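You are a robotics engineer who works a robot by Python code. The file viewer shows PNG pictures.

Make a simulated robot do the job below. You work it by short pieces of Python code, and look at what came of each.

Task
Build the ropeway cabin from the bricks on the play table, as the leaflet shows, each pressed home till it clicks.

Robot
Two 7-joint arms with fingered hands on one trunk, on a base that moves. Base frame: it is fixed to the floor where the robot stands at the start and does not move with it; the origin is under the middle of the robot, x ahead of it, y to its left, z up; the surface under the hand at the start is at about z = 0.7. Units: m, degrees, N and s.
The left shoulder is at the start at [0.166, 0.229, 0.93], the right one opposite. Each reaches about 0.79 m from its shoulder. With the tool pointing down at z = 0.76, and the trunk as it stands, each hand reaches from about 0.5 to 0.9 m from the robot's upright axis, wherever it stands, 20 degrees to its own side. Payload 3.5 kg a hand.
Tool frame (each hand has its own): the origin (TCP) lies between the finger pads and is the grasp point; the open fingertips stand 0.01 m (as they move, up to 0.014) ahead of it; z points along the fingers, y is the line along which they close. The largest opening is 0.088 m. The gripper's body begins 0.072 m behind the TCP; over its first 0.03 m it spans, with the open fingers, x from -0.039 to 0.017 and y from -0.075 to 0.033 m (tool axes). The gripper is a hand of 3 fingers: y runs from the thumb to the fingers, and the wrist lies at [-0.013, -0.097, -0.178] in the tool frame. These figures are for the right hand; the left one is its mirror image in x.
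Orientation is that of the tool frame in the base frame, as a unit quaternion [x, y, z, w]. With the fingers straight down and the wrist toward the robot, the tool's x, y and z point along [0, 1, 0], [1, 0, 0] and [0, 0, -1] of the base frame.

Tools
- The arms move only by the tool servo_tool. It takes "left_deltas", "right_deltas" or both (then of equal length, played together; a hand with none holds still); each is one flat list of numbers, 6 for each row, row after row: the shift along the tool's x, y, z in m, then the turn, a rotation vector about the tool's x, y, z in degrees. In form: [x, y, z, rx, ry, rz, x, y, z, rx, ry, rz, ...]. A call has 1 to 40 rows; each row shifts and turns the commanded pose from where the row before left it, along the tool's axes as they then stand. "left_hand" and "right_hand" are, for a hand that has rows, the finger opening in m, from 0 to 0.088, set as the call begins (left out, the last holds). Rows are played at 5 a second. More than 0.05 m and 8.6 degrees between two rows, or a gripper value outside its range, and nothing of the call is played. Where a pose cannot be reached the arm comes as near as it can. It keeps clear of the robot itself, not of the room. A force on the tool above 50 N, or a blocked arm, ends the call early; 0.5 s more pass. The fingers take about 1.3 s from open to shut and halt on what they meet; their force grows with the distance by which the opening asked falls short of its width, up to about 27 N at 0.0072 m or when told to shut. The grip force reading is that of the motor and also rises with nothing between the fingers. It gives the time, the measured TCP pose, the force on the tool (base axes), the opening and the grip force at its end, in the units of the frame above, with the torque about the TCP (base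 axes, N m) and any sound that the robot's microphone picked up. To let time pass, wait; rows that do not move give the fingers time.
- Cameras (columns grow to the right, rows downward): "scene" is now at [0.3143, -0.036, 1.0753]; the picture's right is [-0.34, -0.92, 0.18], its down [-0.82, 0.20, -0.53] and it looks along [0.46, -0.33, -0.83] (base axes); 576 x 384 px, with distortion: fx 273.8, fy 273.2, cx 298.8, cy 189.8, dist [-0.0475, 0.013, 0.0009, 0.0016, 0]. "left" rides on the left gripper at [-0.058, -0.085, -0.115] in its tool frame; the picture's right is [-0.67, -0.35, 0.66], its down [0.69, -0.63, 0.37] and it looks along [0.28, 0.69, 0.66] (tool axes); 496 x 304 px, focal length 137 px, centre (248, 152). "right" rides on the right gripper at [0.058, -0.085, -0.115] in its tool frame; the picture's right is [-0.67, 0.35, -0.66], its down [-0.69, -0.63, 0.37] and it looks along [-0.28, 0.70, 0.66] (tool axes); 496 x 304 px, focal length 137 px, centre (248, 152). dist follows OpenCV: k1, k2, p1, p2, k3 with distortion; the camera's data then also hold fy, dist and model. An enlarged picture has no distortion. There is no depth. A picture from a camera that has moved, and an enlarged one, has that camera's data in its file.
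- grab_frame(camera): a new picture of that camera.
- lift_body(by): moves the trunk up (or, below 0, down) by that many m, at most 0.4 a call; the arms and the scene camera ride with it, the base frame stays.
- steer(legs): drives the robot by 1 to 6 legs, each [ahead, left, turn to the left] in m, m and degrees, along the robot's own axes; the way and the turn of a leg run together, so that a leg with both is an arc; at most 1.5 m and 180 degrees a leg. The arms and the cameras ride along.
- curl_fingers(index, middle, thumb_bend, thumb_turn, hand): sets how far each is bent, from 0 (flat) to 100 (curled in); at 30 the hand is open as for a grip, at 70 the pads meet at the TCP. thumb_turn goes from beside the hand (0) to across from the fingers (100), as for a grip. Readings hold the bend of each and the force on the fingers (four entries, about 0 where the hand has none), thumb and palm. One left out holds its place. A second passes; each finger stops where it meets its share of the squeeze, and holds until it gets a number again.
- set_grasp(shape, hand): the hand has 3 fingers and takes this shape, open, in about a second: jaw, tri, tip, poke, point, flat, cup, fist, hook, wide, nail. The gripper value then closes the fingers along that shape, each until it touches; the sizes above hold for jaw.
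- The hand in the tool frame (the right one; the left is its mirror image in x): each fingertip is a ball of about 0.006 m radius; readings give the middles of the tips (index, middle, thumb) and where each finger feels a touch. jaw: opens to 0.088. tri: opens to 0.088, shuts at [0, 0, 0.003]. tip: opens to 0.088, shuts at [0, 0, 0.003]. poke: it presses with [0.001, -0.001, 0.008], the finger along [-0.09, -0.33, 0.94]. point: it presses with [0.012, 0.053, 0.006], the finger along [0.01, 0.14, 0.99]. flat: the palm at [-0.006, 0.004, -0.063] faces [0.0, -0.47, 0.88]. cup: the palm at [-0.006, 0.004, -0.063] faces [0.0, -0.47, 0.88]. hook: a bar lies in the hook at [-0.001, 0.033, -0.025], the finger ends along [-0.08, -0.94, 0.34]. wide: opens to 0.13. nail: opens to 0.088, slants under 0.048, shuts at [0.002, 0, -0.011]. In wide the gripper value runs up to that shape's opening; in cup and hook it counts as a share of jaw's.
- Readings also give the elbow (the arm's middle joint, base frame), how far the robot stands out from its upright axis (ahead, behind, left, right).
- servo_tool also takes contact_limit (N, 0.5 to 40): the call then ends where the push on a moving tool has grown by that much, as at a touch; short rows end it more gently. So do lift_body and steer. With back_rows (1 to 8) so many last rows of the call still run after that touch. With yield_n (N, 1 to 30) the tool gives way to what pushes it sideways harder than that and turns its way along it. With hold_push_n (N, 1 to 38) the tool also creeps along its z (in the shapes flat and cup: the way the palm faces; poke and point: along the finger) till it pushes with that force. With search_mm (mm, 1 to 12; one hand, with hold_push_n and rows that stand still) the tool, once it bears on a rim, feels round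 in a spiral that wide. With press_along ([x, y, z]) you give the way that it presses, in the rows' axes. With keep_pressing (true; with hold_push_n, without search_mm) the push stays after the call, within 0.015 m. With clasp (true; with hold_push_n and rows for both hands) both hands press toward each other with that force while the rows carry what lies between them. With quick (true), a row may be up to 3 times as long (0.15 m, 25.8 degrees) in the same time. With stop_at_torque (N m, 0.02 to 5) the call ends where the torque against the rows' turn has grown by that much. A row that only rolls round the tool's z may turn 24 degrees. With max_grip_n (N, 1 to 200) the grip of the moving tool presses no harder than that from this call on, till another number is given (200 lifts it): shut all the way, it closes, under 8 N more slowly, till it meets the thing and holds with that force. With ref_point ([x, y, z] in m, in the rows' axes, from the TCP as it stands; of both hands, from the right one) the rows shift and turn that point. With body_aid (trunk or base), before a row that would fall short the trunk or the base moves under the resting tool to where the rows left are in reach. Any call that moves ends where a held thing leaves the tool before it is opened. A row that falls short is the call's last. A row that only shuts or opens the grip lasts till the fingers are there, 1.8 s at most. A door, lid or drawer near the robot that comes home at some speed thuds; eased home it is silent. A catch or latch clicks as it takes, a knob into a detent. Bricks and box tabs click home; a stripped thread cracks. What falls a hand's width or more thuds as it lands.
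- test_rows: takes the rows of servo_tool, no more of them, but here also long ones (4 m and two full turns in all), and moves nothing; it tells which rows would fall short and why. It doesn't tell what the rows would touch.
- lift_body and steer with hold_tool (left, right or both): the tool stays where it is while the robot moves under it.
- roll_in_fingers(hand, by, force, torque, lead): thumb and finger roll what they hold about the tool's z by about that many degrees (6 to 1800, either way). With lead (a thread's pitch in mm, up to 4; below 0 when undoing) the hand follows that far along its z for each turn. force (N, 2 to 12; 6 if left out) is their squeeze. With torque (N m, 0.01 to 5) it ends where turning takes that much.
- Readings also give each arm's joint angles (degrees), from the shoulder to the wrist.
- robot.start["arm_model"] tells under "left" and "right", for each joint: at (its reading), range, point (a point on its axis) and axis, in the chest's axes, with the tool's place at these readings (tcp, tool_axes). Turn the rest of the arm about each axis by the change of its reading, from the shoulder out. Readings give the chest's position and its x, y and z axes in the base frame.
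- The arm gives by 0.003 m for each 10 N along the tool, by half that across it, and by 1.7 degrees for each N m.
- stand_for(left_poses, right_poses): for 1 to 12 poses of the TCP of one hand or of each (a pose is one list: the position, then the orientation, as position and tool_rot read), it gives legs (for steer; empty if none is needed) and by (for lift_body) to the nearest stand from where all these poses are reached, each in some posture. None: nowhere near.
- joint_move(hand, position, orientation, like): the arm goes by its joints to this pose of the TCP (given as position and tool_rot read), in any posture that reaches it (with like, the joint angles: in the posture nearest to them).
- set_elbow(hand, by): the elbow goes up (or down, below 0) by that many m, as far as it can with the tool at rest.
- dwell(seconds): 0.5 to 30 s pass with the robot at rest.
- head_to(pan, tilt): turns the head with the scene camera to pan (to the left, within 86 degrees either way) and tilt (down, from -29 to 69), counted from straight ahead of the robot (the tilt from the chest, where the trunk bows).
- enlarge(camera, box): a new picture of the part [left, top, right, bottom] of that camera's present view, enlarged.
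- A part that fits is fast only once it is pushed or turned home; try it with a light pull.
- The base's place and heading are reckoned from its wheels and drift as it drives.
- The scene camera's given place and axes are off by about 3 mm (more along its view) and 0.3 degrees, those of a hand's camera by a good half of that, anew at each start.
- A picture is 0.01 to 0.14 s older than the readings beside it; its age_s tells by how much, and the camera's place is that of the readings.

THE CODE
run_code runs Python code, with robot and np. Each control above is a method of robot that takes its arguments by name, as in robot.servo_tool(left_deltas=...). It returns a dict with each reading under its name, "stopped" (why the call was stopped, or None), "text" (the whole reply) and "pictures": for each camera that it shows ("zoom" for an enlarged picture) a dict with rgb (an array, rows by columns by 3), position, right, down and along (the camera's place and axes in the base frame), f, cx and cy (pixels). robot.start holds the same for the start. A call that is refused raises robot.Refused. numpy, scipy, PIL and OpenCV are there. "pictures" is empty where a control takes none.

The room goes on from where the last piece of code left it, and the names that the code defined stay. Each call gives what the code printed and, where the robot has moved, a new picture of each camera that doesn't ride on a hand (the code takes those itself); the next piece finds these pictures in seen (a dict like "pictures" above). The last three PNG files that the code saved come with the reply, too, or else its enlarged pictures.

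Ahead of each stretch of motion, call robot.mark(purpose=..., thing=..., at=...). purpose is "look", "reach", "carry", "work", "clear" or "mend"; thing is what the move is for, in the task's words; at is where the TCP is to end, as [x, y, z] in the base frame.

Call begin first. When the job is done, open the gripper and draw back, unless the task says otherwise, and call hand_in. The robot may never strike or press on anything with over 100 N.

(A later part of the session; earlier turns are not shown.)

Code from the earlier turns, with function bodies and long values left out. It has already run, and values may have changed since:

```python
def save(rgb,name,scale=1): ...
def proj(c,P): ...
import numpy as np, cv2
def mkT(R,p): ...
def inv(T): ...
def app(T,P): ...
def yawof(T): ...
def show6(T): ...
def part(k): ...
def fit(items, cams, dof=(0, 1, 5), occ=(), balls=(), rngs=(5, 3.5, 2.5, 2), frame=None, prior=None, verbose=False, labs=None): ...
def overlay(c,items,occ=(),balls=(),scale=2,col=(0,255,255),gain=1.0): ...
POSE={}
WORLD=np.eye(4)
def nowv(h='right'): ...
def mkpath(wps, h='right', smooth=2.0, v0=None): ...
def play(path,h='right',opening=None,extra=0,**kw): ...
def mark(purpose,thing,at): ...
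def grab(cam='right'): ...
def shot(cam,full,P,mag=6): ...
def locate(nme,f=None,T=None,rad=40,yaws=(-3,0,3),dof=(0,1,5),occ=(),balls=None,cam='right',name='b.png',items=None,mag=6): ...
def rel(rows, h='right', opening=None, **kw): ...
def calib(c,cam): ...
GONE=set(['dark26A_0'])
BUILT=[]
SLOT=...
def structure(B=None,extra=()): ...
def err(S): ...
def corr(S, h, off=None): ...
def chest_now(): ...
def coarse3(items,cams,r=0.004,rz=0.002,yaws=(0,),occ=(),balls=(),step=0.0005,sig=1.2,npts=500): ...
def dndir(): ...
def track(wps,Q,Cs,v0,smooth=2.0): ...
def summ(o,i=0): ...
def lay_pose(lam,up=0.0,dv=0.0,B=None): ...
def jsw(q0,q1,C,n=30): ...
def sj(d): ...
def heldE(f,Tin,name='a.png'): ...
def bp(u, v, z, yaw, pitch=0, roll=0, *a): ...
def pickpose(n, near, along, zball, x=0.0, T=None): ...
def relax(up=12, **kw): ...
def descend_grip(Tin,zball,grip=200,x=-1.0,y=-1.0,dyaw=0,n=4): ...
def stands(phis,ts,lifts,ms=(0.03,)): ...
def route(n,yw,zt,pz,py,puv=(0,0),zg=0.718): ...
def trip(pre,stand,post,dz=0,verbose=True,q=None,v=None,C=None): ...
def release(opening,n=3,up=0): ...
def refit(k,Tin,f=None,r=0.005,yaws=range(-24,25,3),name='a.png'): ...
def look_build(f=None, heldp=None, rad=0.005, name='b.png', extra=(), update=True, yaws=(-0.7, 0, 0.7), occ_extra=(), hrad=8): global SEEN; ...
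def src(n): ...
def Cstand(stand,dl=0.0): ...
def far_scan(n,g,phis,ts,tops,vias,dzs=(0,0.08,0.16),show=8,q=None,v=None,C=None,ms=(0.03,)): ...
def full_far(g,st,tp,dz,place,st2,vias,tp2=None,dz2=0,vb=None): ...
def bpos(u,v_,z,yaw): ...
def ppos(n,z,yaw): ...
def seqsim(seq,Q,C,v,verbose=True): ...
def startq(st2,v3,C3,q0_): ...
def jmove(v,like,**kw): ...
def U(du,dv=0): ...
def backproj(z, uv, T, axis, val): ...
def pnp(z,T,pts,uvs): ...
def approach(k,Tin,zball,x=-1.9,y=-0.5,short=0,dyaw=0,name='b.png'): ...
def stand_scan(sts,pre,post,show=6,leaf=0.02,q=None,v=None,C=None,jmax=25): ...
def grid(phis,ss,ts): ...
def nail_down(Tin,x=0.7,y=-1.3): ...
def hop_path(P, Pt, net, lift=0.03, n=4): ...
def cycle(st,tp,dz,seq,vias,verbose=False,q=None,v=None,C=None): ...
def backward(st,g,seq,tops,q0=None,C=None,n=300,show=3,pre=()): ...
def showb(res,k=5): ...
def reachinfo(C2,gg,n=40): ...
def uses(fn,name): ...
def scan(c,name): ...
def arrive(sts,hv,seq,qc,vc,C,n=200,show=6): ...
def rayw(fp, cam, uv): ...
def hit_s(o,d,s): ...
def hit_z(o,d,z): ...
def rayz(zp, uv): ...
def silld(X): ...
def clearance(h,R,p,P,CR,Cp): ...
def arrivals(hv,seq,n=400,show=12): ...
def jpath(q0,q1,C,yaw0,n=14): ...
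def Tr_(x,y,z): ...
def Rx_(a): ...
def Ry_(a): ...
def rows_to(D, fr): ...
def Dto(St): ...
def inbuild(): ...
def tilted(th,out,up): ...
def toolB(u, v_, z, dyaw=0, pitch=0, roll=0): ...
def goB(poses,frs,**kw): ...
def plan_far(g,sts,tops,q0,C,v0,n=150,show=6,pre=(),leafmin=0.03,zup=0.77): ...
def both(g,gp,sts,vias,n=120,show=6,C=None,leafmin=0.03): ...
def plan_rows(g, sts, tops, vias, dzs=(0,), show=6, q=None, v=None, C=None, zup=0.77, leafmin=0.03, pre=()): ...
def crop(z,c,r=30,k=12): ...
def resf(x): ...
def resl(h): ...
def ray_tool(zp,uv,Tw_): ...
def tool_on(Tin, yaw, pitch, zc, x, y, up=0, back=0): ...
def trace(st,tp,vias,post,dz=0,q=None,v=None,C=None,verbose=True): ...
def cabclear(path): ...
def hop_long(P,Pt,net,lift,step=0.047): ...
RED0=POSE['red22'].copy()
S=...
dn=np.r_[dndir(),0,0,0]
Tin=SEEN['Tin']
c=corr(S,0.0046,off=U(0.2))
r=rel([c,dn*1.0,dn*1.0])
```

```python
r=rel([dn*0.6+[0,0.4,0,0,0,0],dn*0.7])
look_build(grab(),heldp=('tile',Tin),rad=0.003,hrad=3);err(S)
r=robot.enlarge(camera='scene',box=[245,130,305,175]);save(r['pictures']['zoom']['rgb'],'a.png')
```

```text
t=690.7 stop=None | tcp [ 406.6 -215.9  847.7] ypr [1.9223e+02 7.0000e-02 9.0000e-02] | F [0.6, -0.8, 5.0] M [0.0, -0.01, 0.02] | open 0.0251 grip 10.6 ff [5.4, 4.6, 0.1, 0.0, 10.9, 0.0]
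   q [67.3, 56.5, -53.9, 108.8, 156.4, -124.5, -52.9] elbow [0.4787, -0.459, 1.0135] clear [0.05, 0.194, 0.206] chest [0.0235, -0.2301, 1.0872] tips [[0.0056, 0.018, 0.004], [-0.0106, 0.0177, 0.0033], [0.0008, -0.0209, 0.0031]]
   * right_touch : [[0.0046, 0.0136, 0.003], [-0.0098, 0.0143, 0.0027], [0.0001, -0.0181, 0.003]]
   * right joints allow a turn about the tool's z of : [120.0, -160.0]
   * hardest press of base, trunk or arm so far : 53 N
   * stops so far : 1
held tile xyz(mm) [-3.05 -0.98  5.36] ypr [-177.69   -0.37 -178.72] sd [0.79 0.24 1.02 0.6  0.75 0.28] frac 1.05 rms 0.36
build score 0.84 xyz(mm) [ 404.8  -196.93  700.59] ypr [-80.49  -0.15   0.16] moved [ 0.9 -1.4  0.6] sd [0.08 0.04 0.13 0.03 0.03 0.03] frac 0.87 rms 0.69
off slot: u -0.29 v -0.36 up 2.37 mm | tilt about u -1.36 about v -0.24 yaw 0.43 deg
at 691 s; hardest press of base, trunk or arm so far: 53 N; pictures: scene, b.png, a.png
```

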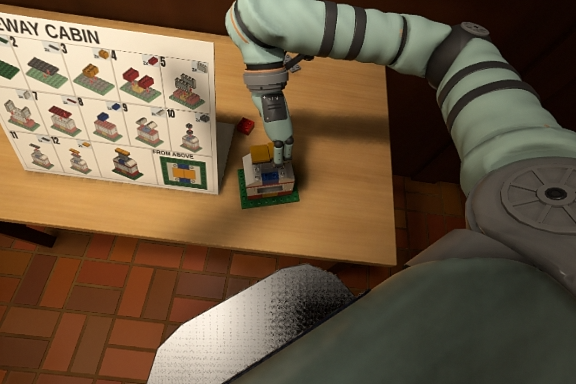

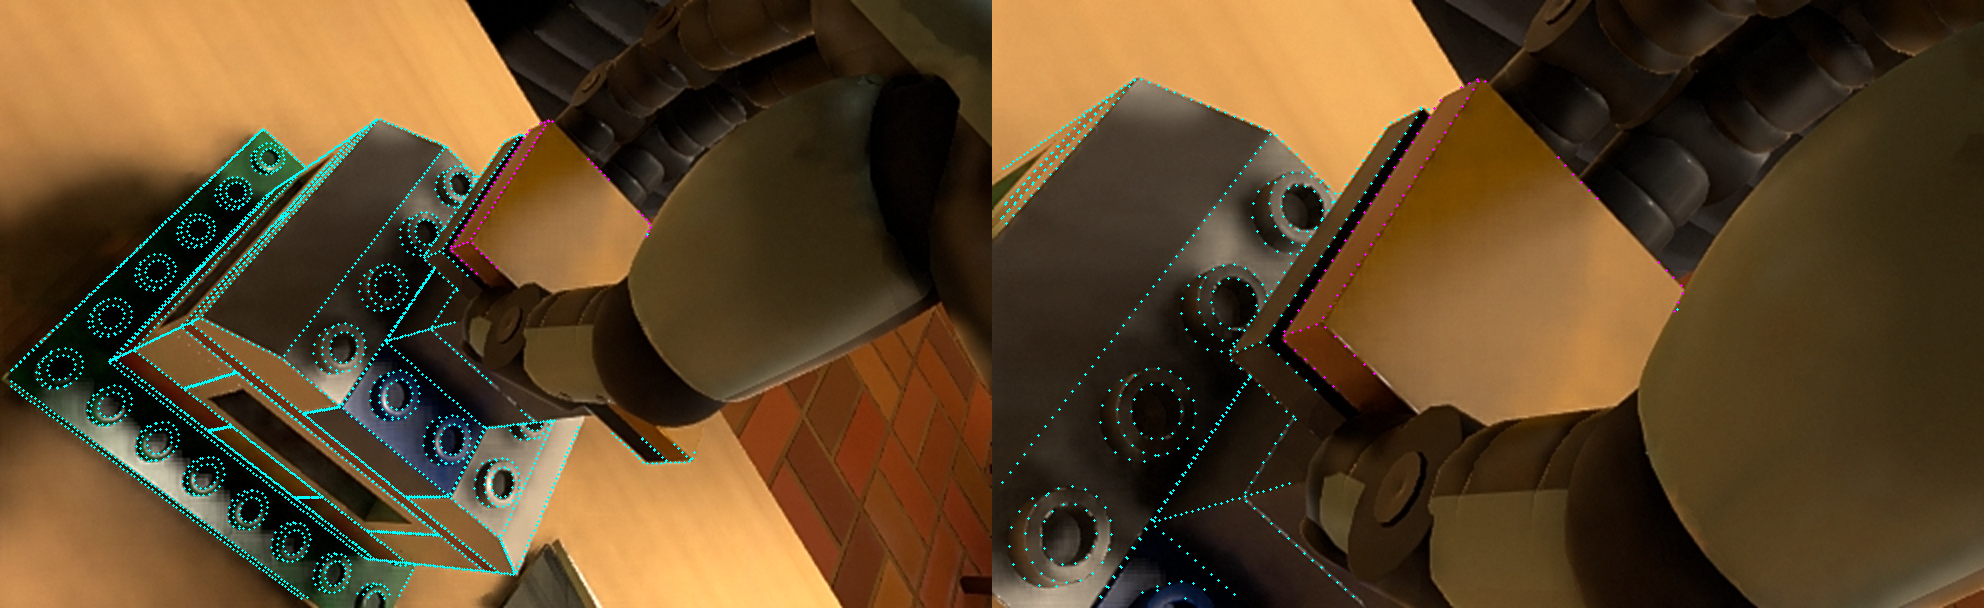

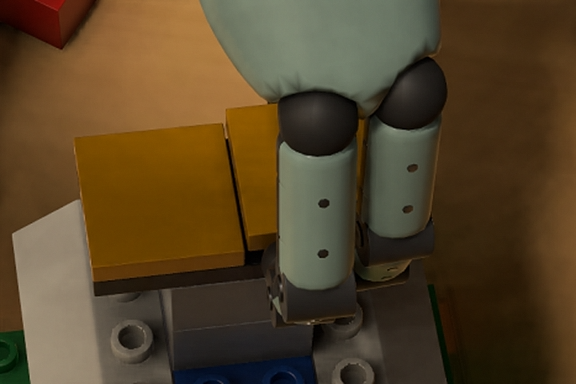

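```python
Tin=SEEN['Tin']
r=release(0.042,n=2)
r=rel([-dn*5,-dn*6+[-1.0,-0.5,0,0,0,0],-dn*2.5+[-1.5,-0.6,0,0,0,0]])
r=rel([(0,0,0)]*3,opening=0.003,max_grip_n=200)
T0=Tin.copy();T0[:3,3]=[-0.0002,0,0.0195]
look_build(grab(),heldp=('tile',T0),rad=0.003,hrad=8);err(S)
```

```text
t=693.4 stop=None | tcp [ 406.1 -215.6  847.1] ypr [1.9232e+02 7.0000e-02 9.0000e-02] | F [0.5, 0.1, 1.4] M [0.02, -0.03, 0.03] | open 0.0404 grip 0.1 ff [0.1, 0.1, 0.1, 0.1, 0.1, 0.0]
   q [67.2, 56.5, -54.0, 108.9, 156.3, -124.4, -52.9] elbow [0.4766, -0.4606, 1.013] clear [0.049, 0.193, 0.206] chest [0.024, -0.2299, 1.0871] tips [[0.005, 0.0259, 0.0031], [-0.0106, 0.0267, 0.0038], [-0.0006, -0.0278, 0.0028]]
   * right joints allow a turn about the tool's z of : [120.0, -160.0]
   * hardest press of base, trunk or arm so far : 53 N
   * stops so far : 1
t=694.3 stop=None | tcp [ 406.9 -211.8  859.8] ypr [1.9223e+02 7.0000e-02 9.0000e-02] | F [0.1, 0.4, -0.2] M [0.02, -0.02, -0.02] | open 0.0404 grip 0.0 ff [0.1, 0.0, 0.0, 0.0, 0.1, 0.0]
   q [69.4, 57.0, -54.3, 108.9, 158.5, -124.7, -52.0] elbow [0.4807, -0.4563, 1.0229] clear [0.054, 0.206, 0.205] chest [0.0237, -0.2283, 1.0887] tips [[0.005, 0.0259, 0.0031], [-0.0106, 0.0267, 0.0038], [-0.0006, -0.0278, 0.0028]]
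   * right joints allow a turn about the tool's z of : [120.0, -160.0]
   * hardest press of base, trunk or arm so far : 53 N
   * stops so far : 1
t=696.4 stop=None | tcp [ 406.8 -211.8  859.8] ypr [1.9232e+02 7.0000e-02 9.0000e-02] | F [-0.6, -1.6, 0.1] M [0.0, 0.02, 0.0] | open 0.0086 grip 17.4 ff [0.1, 0.0, 0.1, 0.1, 0.0, 0.1]
   q [69.4, 57.0, -54.3, 108.9, 158.5, -124.7, -52.0] elbow [0.4807, -0.4563, 1.0229] clear [0.054, 0.206, 0.205] chest [0.0236, -0.2284, 1.0887] tips [[0.0047, 0.0049, 0.0023], [-0.0086, 0.0058, 0.0009], [-0.0004, -0.0011, -0.0019]]
   * left_mean force : [0.01, -0.13, 0.03]
   * right_mean force : [-0.03, -0.06, 0.39]
   * right joints allow a turn about the tool's z of : [120.0, -160.0]
   * hardest press of base, trunk or arm so far : 53 N
   * stops so far : 1
held tile xyz(mm) [-0.32  0.52 18.09] ypr [-177.37    0.24  179.58] sd [0.3  0.1  0.46 0.43 0.53 0.24] frac 1.04 rms 0.4
build score 0.89 xyz(mm) [ 403.6  -197.85  700.34] ypr [-80.37  -0.12   0.13] moved [-1.2 -0.9  0.3] sd [0.08 0.04 0.13 0.03 0.03 0.03] frac 0.87 rms 0.73
off slot: u -0.45 v -0.74 up 2.04 mm | tilt about u 0.27 about v 0.32 yaw 0.06 deg
at 696 s; hardest press of base, trunk or arm so far: 53 N; pictures: scene, b.png
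```

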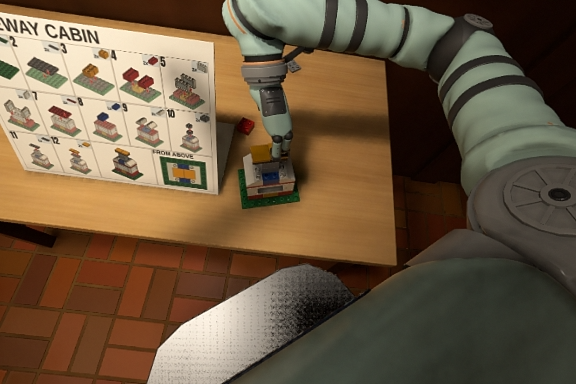

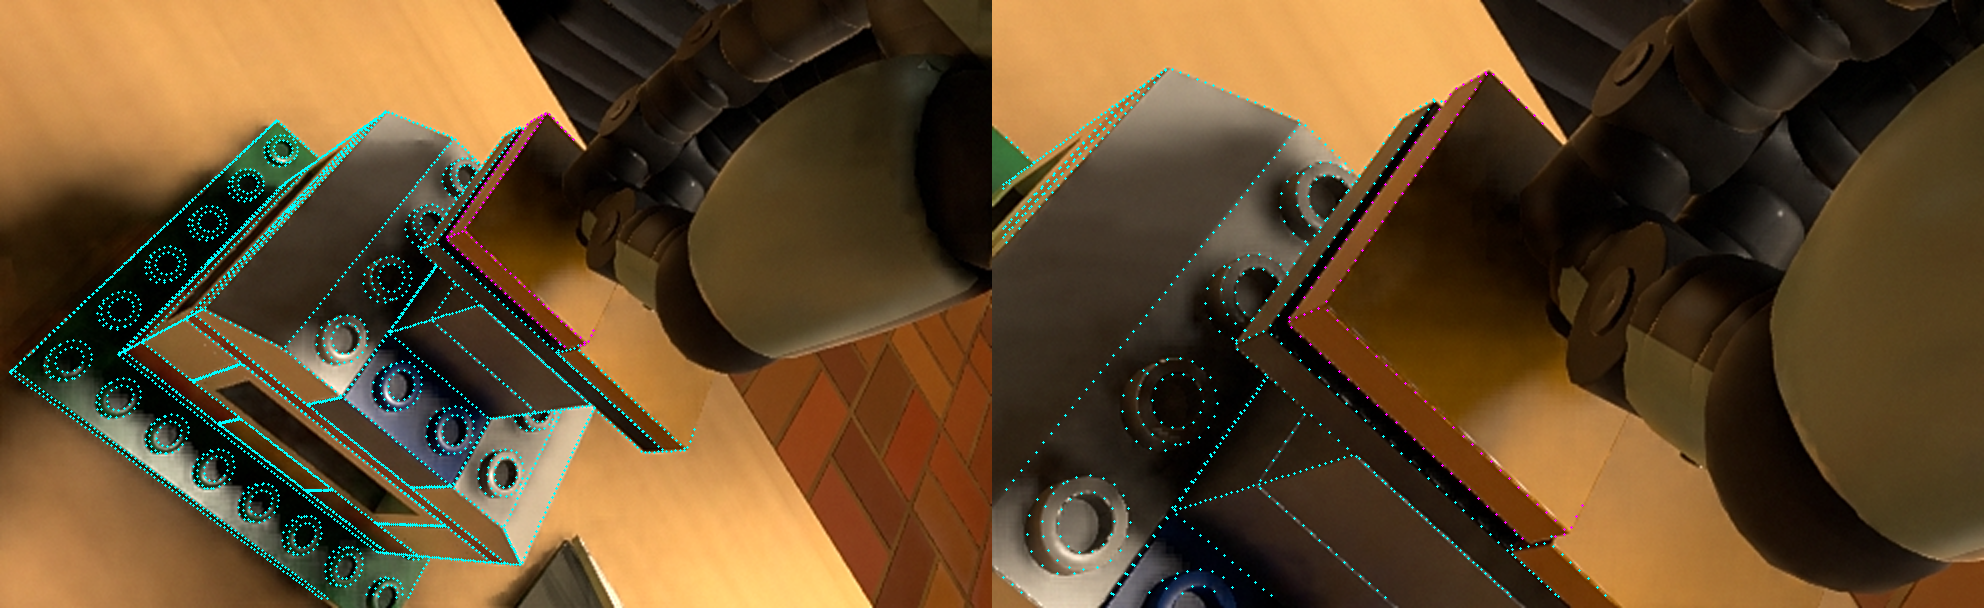

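```python
r=rel([(0,0,0)]*2,opening=0.008)
```

```text
t=697.1 stop=None | tcp [ 406.7 -211.8  860.1] ypr [1.9232e+02 7.0000e-02 9.0000e-02] | F [-0.9, -0.6, 0.5] M [-0.01, -0.02, -0.02] | open 0.0082 grip 0.1 ff [0.1, 0.1, 0.0, 0.0, 0.6, 0.1]
   q [69.4, 57.0, -54.3, 108.9, 158.5, -124.7, -52.0] elbow [0.4807, -0.4563, 1.0229] clear [0.055, 0.206, 0.205] chest [0.0235, -0.2284, 1.0887] tips [[0.0043, 0.0102, 0.0032], [-0.0086, 0.0088, 0.0027], [-0.0001, -0.0095, 0.003]]
   * left_mean force : [-0.11, -0.24, -0.11]
   * right_mean force : [-0.05, 0.28, 0.51]
   * right_touch : [None, None, [0.0031, -0.0137, 0.0095]]
   * right joints allow a turn about the tool's z of : [120.0, -160.0]
   * hardest press of base, trunk or arm so far : 53 N
   * stops so far : 1
at 697 s; hardest press of base, trunk or arm so far: 53 N; pictures: scene
```

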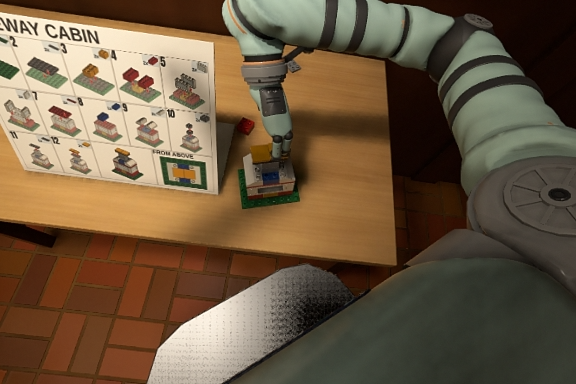

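```python
look_build(grab(),heldp=('tile',SEEN['Tin']),rad=0.003,hrad=4,name='a.png');err(S)
E=inv(SEEN['Bt']@S)@SEEN['Tin'] if False else None
Dl=inv(SEEN['B']@SLOT['tR'][1])@SEEN['Tw']@SEEN['Tin'];print(show6(Dl))
if abs(Dl[0,3])<0.001 and abs(Dl[1,3])<0.0013 and Dl[2,3]<0.0036:
    r=rel([dn*2.5]+[dn*3]*3,opening=0.008,contact_limit=20)
    T0=SEEN['Tin'].copy();T0[2,3]=0.017
    look_build(grab(),heldp=('tile',T0),rad=0.003,hrad=8);err(S)
```

```text
held tile xyz(mm) [-1.000e-02 -2.400e-01  1.745e+01] ypr [-177.06    0.45  178.5 ] sd [0.63 0.18 1.   0.62 0.62 0.23] frac 1.03 rms 0.3
build score 0.88 xyz(mm) [ 403.59 -197.86  700.33] ypr [-80.39  -0.13   0.13] moved [-0.  -0.   0.3] sd [0.08 0.04 0.14 0.03 0.03 0.03] frac 0.87 rms 0.73
off slot: u -0.19 v -0.03 up 2.98 mm | tilt about u 1.36 about v 0.55 yaw -0.25 deg
xyz(mm) [-0.19 -0.03  2.98] ypr [179.76  -0.55  -1.36]
t=698.7 stop=stopped in row 4 (right hand): the force on the tool changed by as much as was asked; the commanded pose now lies on the row's line, as far along as the tool got | tcp [ 407.7 -211.9  857.4] ypr [1.9232e+02 7.0000e-02 9.0000e-02] | F [0.2, 0.1, 3.0] M [0.0, 0.0, 0.04] | open 0.0065 grip 0.0 ff [2.9, 0.0, 0.0, 0.0, 0.0, 0.0]
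   q [69.3, 56.8, -54.5, 108.6, 158.0, -124.6, -52.3] elbow [0.4812, -0.4533, 1.0207] clear [0.053, 0.203, 0.206] chest [0.0235, -0.2283, 1.0885] tips [[0.0052, 0.0086, 0.0037], [-0.0089, 0.0102, 0.0032], [0.0003, -0.0117, 0.003]]
   * right_touch : [[0.0077, 0.0097, 0.0098], None, None]
   * right joints allow a turn about the tool's z of : [120.0, -160.0]
   * heard : click
   * hardest press of base, trunk or arm so far : 53 N
   * stops so far : 1
   * stopped in row 4 (right hand) : the force on the tool changed by as much as was asked; the commanded pose now lies on the row's line, as far along as the tool got
held tile xyz(mm) [-0.16  2.23 19.65] ypr [-177.41    0.62 -179.01] sd [2.43 0.58 3.39 1.27 2.39 0.68] frac 1.11 rms 0.32
build score 0.88 xyz(mm) [ 403.48 -198.3   700.76] ypr [-80.3   -0.18   0.18] moved [-0.1 -0.4  0.8] sd [0.08 0.04 0.13 0.03 0.03 0.03] frac 0.86 rms 0.72
off slot: u -0.65 v -1.44 up -2.25 mm | tilt about u -1.15 about v 0.73 yaw 0.08 deg
at 699 s; hardest press of base, trunk or arm so far: 53 N; pictures: scene, a.png, b.png
```

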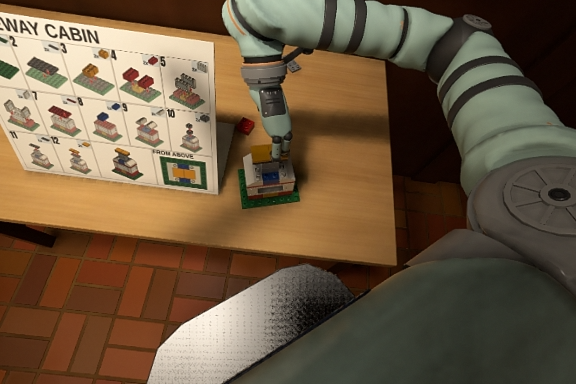

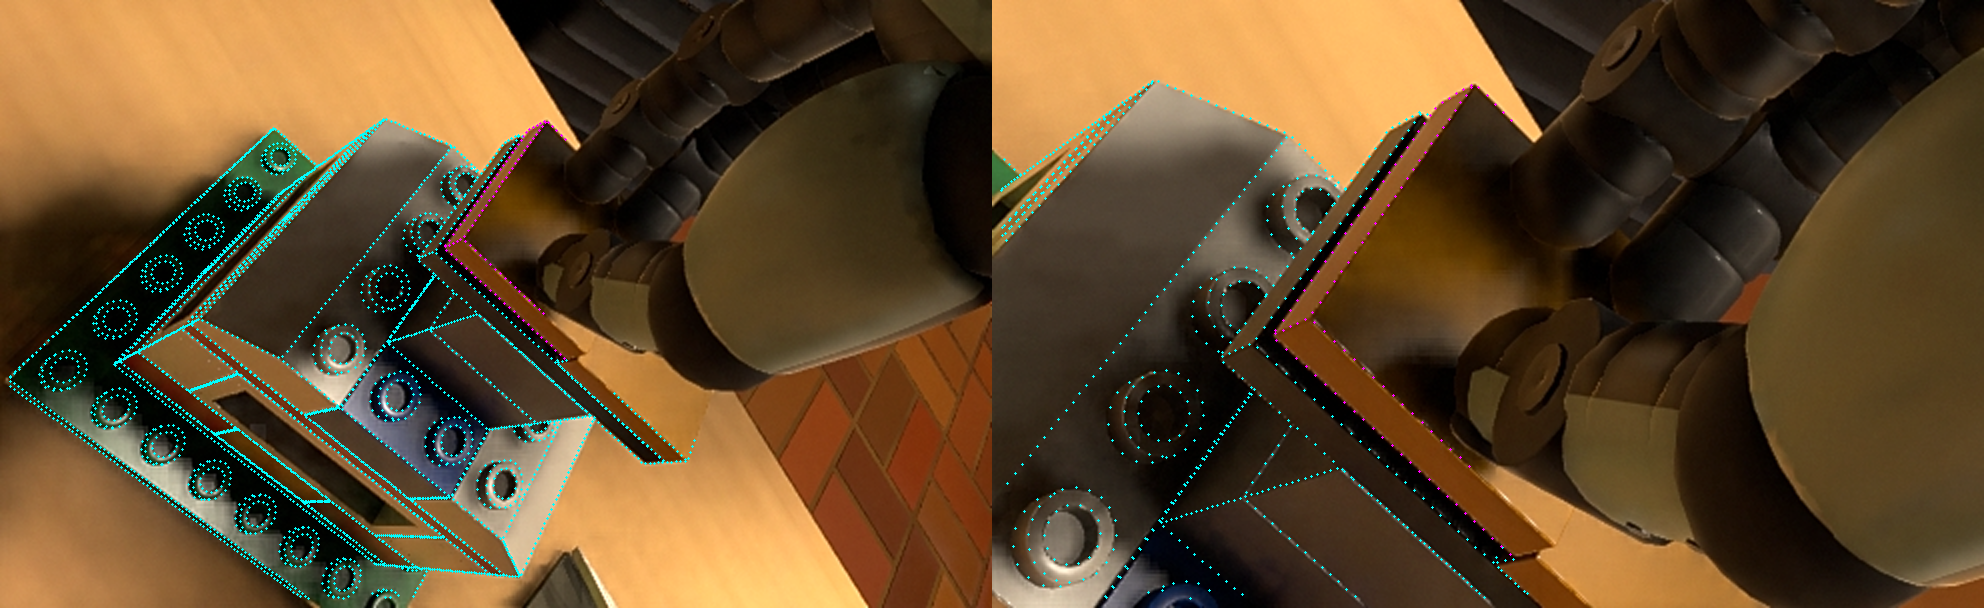

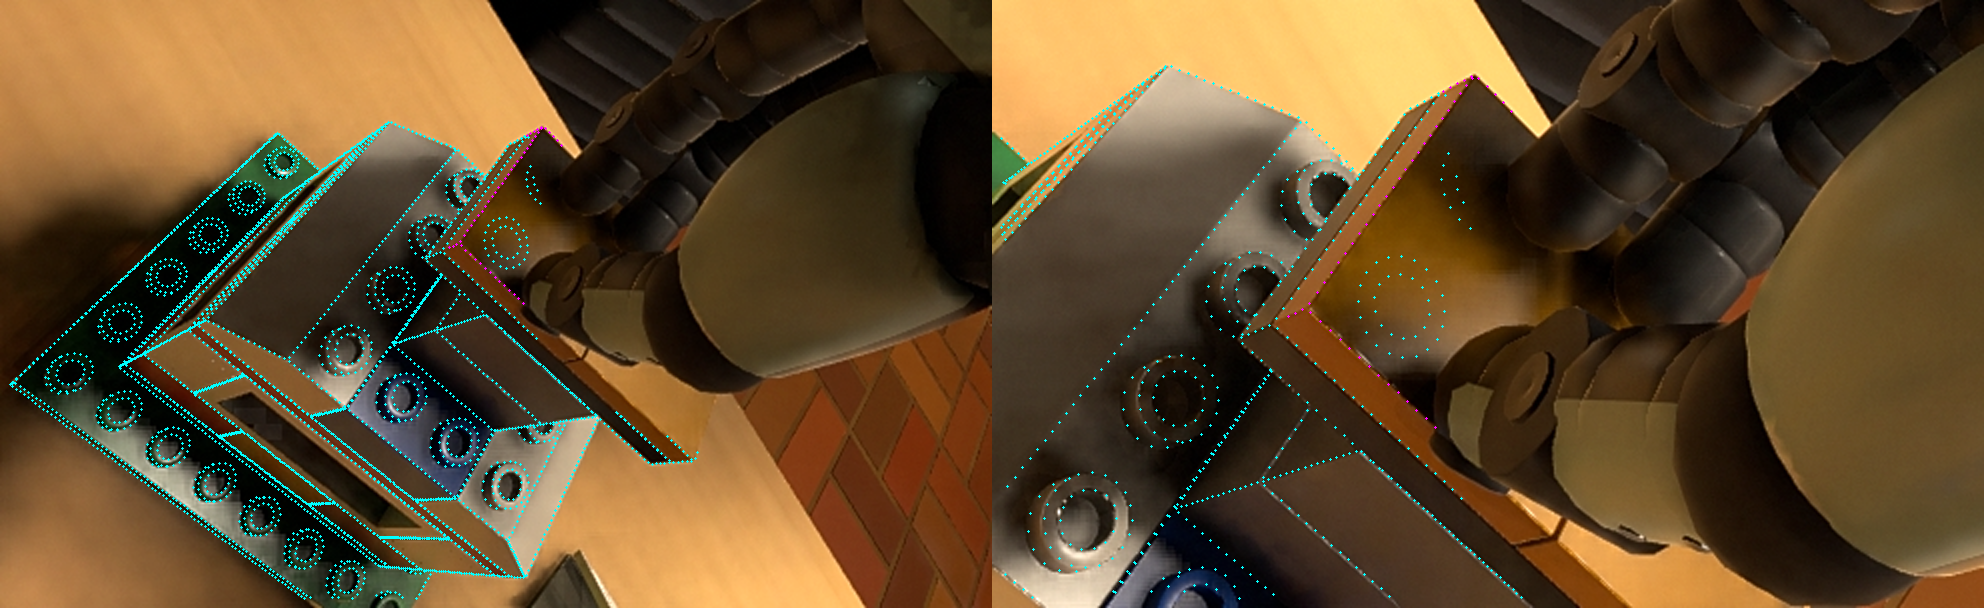

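```python
BUILT.append('tR') if isinstance(BUILT,list) else BUILT.add('tR')
GONE.append('tileB') if isinstance(GONE,list) else GONE.add('tileB')
fs=grab('scene');Tr,zr=locate('red22',f=fs,cam='scene',rad=30,balls=(),name=None);print('red offset',((Tr-RED0)[:2,3]*1000).round(1),yawof(Tr)-yawof(RED0))
p0=robot.start['pictures']['scene'];print({k:(v_ if k!='rgb' else v_.shape) for k,v_ in p0.items()})
print({k:(v_ if k!='rgb' else v_.shape) for k,v_ in fs.items()})
print(show6(WORLD))
im=cv2.resize(p0['rgb'],None,fx=3,fy=3,interpolation=cv2.INTER_CUBIC).copy()
W0=WORLD.copy()
try:
    WORLD=np.eye(4)
    for T_,k,col in ((RED0,'b22',(0,255,255)),(POSE['grey24'],'p24',(0,255,0)),(Tr,'b22',(255,0,255))):
        h=part(k).h;a,b_=(0.016,0.016) if k=='b22' else (0.032,0.016)
        P=app(T_,[(-a,-b_,h),(a,-b_,h),(a,b_,h),(-a,b_,h)]);u=proj(calib(p0,'scene'),P);print(u.round(1).tolist())
        cv2.polylines(im,[np.round((u+.5)*3-.5).astype(np.int32)],True,col,1)
finally:
    WORLD=W0
save(im,'a.png')
```

```text
red22 score 0.84 xyz(mm) [ 558.02 -141.46  700.  ] ypr [63.32  0.    0.  ] shift [7. 3. 0.] frac 0.92 rms 0.55 
   6dof xyz(mm) [ 560.97 -141.07  696.22] ypr [63.29 -0.13 -0.33] sd [1.2  0.18 1.6  0.38 0.42 0.29] 0.51
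red offset [ 2.3 33.9] 9.133046652332474
{'position': array([ 0.3143, -0.036 ,  1.0753]), 'right': array([-0.3403, -0.9232,  0.1783]), 'down': array([-0.8224,  0.2003, -0.5326]), 'along': array([ 0.456 , -0.3279, -0.8274]), 'f': 273.8, 'cx': 298.8, 'cy': 189.8, 'fy': 273.2, 'dist': array([-0.0475,  0.013 ,  0.0009,  0.0016,  0.    ]), 'model': 'radial', 'age_s': 0.037, 'rgb': (384, 576, 3)}
{'position': array([ 0.1492, -0.1991,  1.2669]), 'right': array([ 0.0037, -0.9942,  0.1078]), 'down': array([-0.9125, -0.0475, -0.4063]), 'along': array([ 0.4091, -0.0969, -0.9073]), 'f': 273.8, 'cx': 298.8, 'cy': 189.8, 'fy': 273.2, 'dist': array([-0.0475,  0.013 ,  0.0009,  0.0016,  0.    ]), 'model': 'radial', 'age_s': 0.05, 'rgb': (384, 576, 3), 'cam': 'scene'}
xyz(mm) [-4.13  0.26  0.  ] ypr [1.16 0.   0.  ]
[[299.3, 159.6], [281.4, 153.7], [275.6, 167.6], [294.3, 173.8]]
[[300.6, 81.1], [277.4, 67.8], [268.8, 73.7], [292.5, 87.4]]
[[278.9, 160.4], [259.9, 156.7], [256.1, 172.0], [276.0, 175.8]]
at 699 s; hardest press of base, trunk or arm so far: 53 N; pictures: a.png
```

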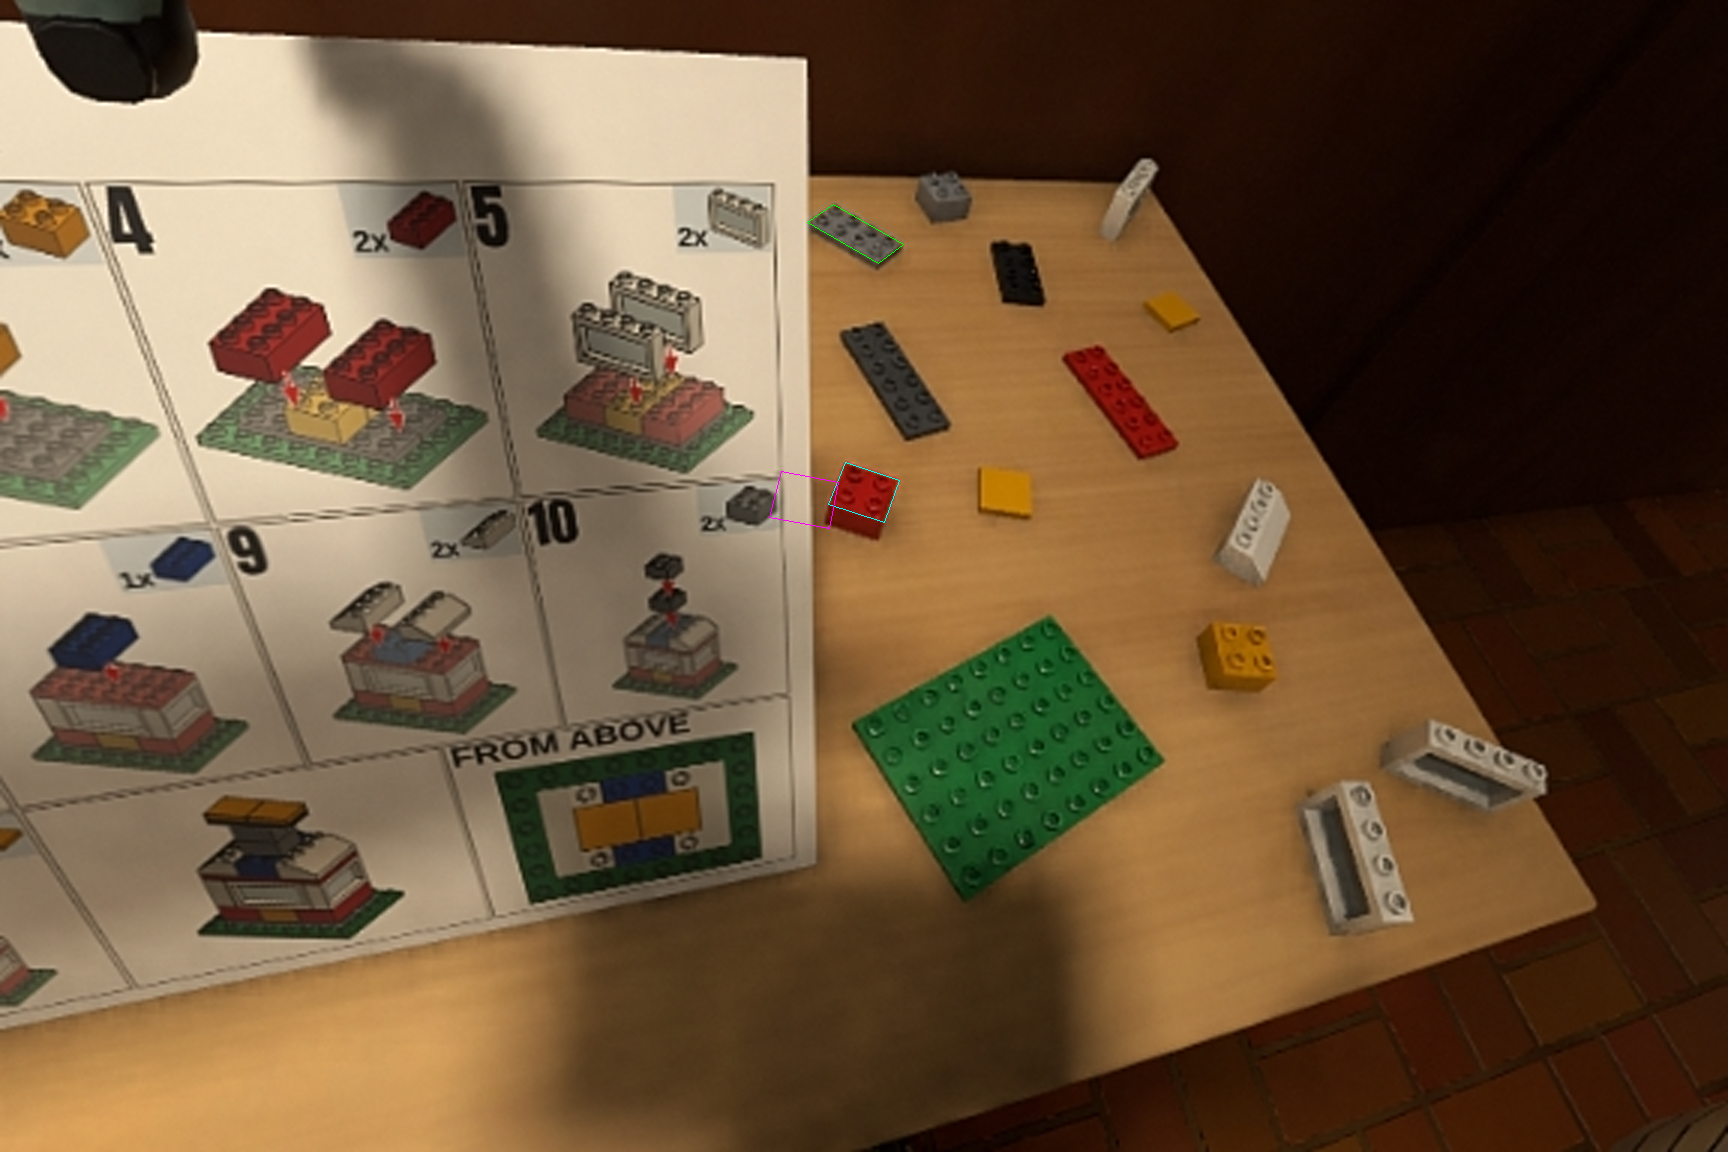

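```python
v=nowv();C,q=chest_now()
wp=[np.r_[0.425,-0.245,0.878,186,0,0],np.r_[0.47,-0.33,0.89,165,0,0],np.r_[0.50,-0.39,0.90,145,0,0]]
v1=v+[0,0,0.012,0,0,0]
o,p=track([v1]+wp,q[None],C[None],v);print(len(p),summ(o),cabclear(p).round(3))
if o['err'][0]<0.003 and o['leaf'][0]>0.03 and o['tab'][0]>0.04 and o['self'][0]>0.05:
    mark('clear','ropeway cabin',wp[-1][:3])
    r=rel([-dn*5,-dn*7])
    r=play(mkpath(wp),opening=0.088)
    f=grab();save(f['rgb'],'a.png')
    r=robot.enlarge(camera='scene',box=[215,125,335,215]);save(r['pictures']['zoom']['rgb'],'b.png')
```

```text
9 err 0.003 leaf 0.060 self 0.206 wall 0.149 mar 1 j4 33 jump 19 q [  27.   89.  -13.  104.  163. -114.  -55.] elbow z 1.07 [-0.015 -0.004  0.021  0.052  0.082  0.11   0.132  0.145  0.15 ]
at 699 s; hardest press of base, trunk or arm so far: 53 N; pictures: none, as the robot has not moved
```

```python
cands=[[(0.44,-0.225,0.876,184),(0.50,-0.27,0.875,150),(0.55,-0.32,0.87,115)],
       [(0.44,-0.225,0.876,182),(0.50,-0.26,0.872,145),(0.56,-0.30,0.865,110)],
       [(0.44,-0.225,0.876,184),(0.51,-0.27,0.865,160),(0.56,-0.32,0.85,135)]]
for c_ in cands:
    o,p=track([v1]+[np.r_[w,0,0] for w in c_],q[None],C[None],v);print(len(p),summ(o),cabclear(p).round(3))
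```

```text
12 err 0.001 leaf 0.058 self 0.209 wall 0.136 mar 4 j4 36 jump 6 q [ 44.  86. -34. 100. 146. -83. -45.] elbow z 1.07 [-0.014 -0.005  0.007  0.02   0.035  0.05   0.059  0.071  0.084  0.099
  0.111  0.115]
13 err 0.000 leaf 0.057 self 0.208 wall 0.135 mar 4 j4 36 jump 5 q [ 46.  83. -35.  99. 140. -80. -40.] elbow z 1.06 [-0.015 -0.007  0.003  0.013  0.024  0.037  0.048  0.057  0.07   0.084
  0.1    0.113  0.116]
10 err 0.001 leaf 0.057 self 0.208 wall 0.104 mar 4 j4 36 jump 4 q [  51.   77.  -39.   90.  152. -102.  -55.] elbow z 1.04 [-0.015 -0.007  0.008  0.028  0.045  0.059  0.075  0.093  0.106  0.111]
at 699 s; hardest press of base, trunk or arm so far: 53 N; pictures: none, as the robot has not moved
```

```python
wp=[np.r_[w,0,0] for w in [(0.44,-0.225,0.876,184),(0.505,-0.275,0.874,152),(0.555,-0.34,0.87,118)]]
o,p=track([v1]+wp,q[None],C[None],v);print(len(p),summ(o))
if o['err'][0]<0.003 and o['leaf'][0]>0.03 and o['tab'][0]>0.04 and o['self'][0]>0.05:
    mark('clear','ropeway cabin',wp[-1][:3])
    r=rel([-dn*5,-dn*7])
    r=play(mkpath(wp),opening=0.088)
    f=grab();B=POSE['base']
    z=shot('right',f,app(B,[(u,v_,z_) for u in(-.066,.066) for v_ in(-.05,.05) for z_ in (0.0,0.15)]));save(z['rgb'],'a.png')
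    r=robot.enlarge(camera='scene',box=[210,125,330,215]);save(r['pictures']['zoom']['rgb'],'b.png')
```

```text
12 err 0.001 leaf 0.058 self 0.209 wall 0.125 mar 4 j4 36 jump 5 q [ 43.  87. -34.  98. 150. -86. -50.] elbow z 1.08
t=699.7 stop=None | tcp [ 406.1 -212.8  867.5] ypr [1.9232e+02 7.0000e-02 9.0000e-02] | F [0.0, 0.5, 0.5] M [-0.01, -0.02, -0.01] | open 0.0078 grip 0.1 ff [0.0, 0.0, 0.0, 0.0, 0.0, 0.1]
   q [70.6, 57.5, -54.6, 109.3, 159.6, -124.6, -51.6] elbow [0.4774, -0.4553, 1.0313] clear [0.061, 0.213, 0.202] chest [0.0236, -0.2284, 1.0886] tips [[0.0056, 0.0102, 0.0043], [-0.0089, 0.0102, 0.0032], [-0.0001, -0.0108, 0.003]]
   * right joints allow a turn about the tool's z of : [120.0, -150.0]
   * hardest press of base, trunk or arm so far : 53 N
   * stops so far : 1
t=702.4 stop=None | tcp [ 555.7 -342.3  869.2] ypr [ 1.1827e+02 -2.2000e-01 -6.0000e-02] | F [-0.1, 0.2, -0.8] M [0.01, 0.0, 0.02] | open 0.0811 grip 0.1 ff [0.0, 0.1, 0.0, 0.1, 0.0, 0.1]
   q [43.4, 87.6, -34.9, 97.6, 149.9, -86.0, -51.1] elbow [0.4163, -0.6129, 1.0793] clear [0.183, 0.125, 0.257] chest [0.0249, -0.2304, 1.0894] tips [[0.0046, 0.0477, 0.003], [-0.0108, 0.0499, 0.0036], [0.0002, -0.0488, 0.0011]]
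   * right joints allow a turn about the tool's z of : [60.0, -40.0]
   * hardest press of base, trunk or arm so far : 53 N
   * stops so far : 1
at 704 s; hardest press of base, trunk or arm so far: 53 N; pictures: scene, a.png, b.png
```

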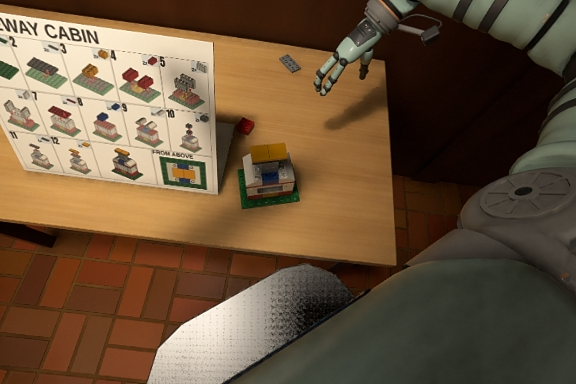

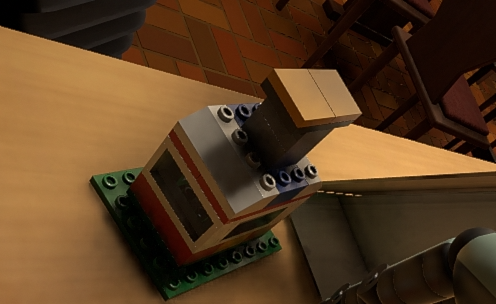

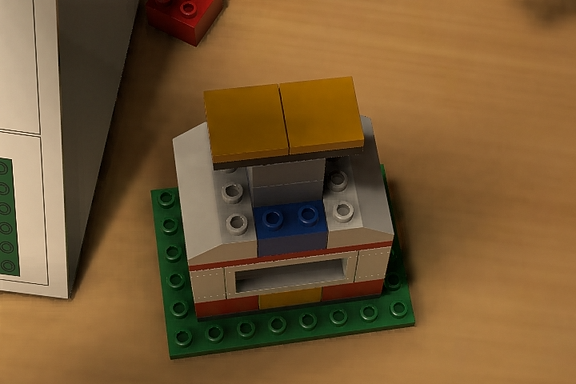

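```python
B=POSE['base'];box=app(B,[(u,v_,z_) for u in(-.066,.066) for v_ in(-.05,.05) for z_ in (0.0,0.15)])
outs=[]
for cam in ('scene','right'):
    f=grab(cam);z=shot(cam,f,box);it=structure(B)
    M,sc=coarse3(it,[z],r=0.008,yaws=(-0.7,0,0.7));it=[(k,M@T) for k,T in it]
    M2,info=fit(it,[z],dof=range(6),prior=(.003,.003,.002,.01,.01,.05),frame=mkT(np.eye(3),app(M@B,[0,0,0.07])),rngs=(4,3,2.5,2));B1=M2@M@B
    print(cam,show6(B1),info['frac'],info['rms'])
    save(overlay(z,structure(B1),gain=1.7,scale=2)['rgb'],'a.png' if cam=='scene' else 'b.png')
fs=grab('scene');Tg,zg=locate('grey24',f=fs,cam='scene',rad=30,balls=(),name=None);Tr,zr=locate('red22',f=fs,cam='scene',T=Tr,rad=30,balls=(),name=None)
print('red offset',((Tr-RED0)[:2,3]*1000).round(1),round(yawof(Tr)-yawof(RED0),1))
a=robot.enlarge(camera='scene',box=[25,135,125,200])['pictures']['zoom']['rgb'];b_=robot.enlarge(camera='scene',box=[120,100,220,165])['pictures']['zoom']['rgb'];c_=robot.enlarge(camera='scene',box=[100,140,215,200])['pictures']['zoom']['rgb']
H=max(a.shape[0],b_.shape[0],c_.shape[0]);pad=lambda x:np.pad(x,((0,H-x.shape[0]),(0,0),(0,0)))
save(np.concatenate([pad(a),pad(b_),pad(c_)],1),'c.png')
print(sorted(BUILT),len(BUILT),len(SLOT))
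```

```text
scene xyz(mm) [ 402.13 -200.37  701.2 ] ypr [-80.49   0.13  -0.18] 0.94 0.58
right xyz(mm) [ 404.94 -198.45  700.08] ypr [-80.36  -0.43   0.19] 0.87 0.64
grey24 score 0.89 xyz(mm) [ 791.79 -252.85  700.  ] ypr [35.62  0.    0.  ] shift [-1.1  0.2  0. ] frac 0.94 rms 0.34 
   6dof xyz(mm) [ 792.56 -252.89  699.39] ypr [35.77 -0.3  -0.23] sd [2.37 0.19 2.05 0.28 0.34 0.23] 0.32
red22 score 0.86 xyz(mm) [ 558.04 -141.32  700.  ] ypr [63.27  0.    0.  ] shift [0.  0.1 0. ] frac 0.91 rms 0.54 
   6dof xyz(mm) [ 561.23 -140.84  695.86] ypr [63.27 -0.22 -0.19] sd [1.19 0.18 1.58 0.38 0.41 0.28] 0.46
red offset [ 2.3 34.1] 9.1
['bk', 'bl', 'd1', 'd2', 'g1', 'g2', 'pF', 'pN', 'rL', 'rR', 'sL', 'sR', 'tL', 'tR', 'wF', 'wL', 'wN', 'wR', 'y1', 'y2'] 20 20
at 713 s; hardest press of base, trunk or arm so far: 53 N; pictures: a.png, b.png, c.png
```

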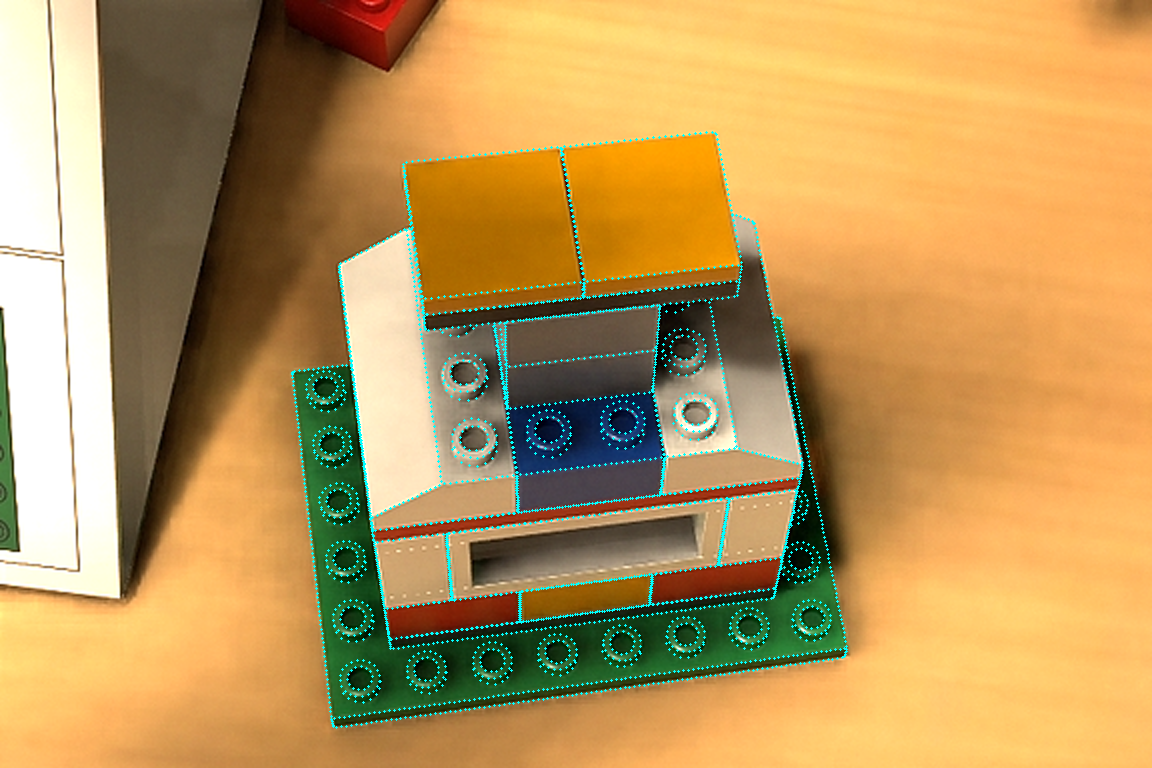

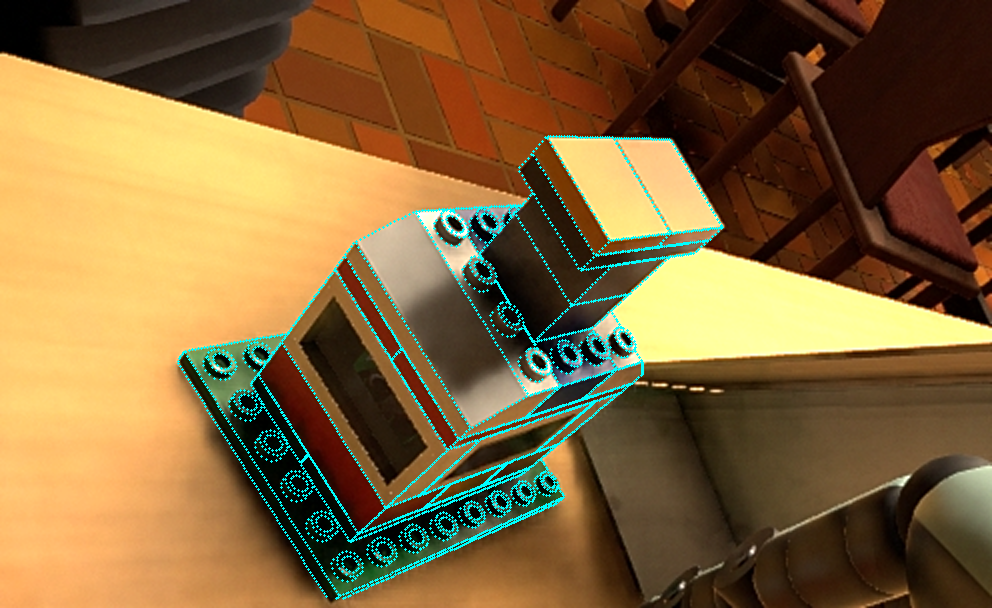

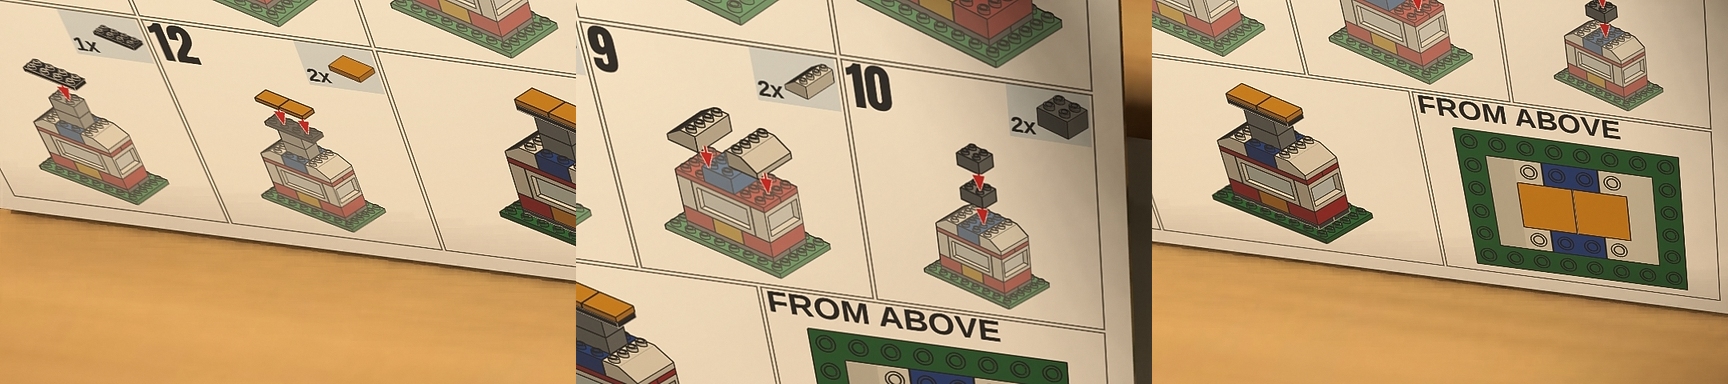

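Request:
hand_in()

```text
Handed in.
```

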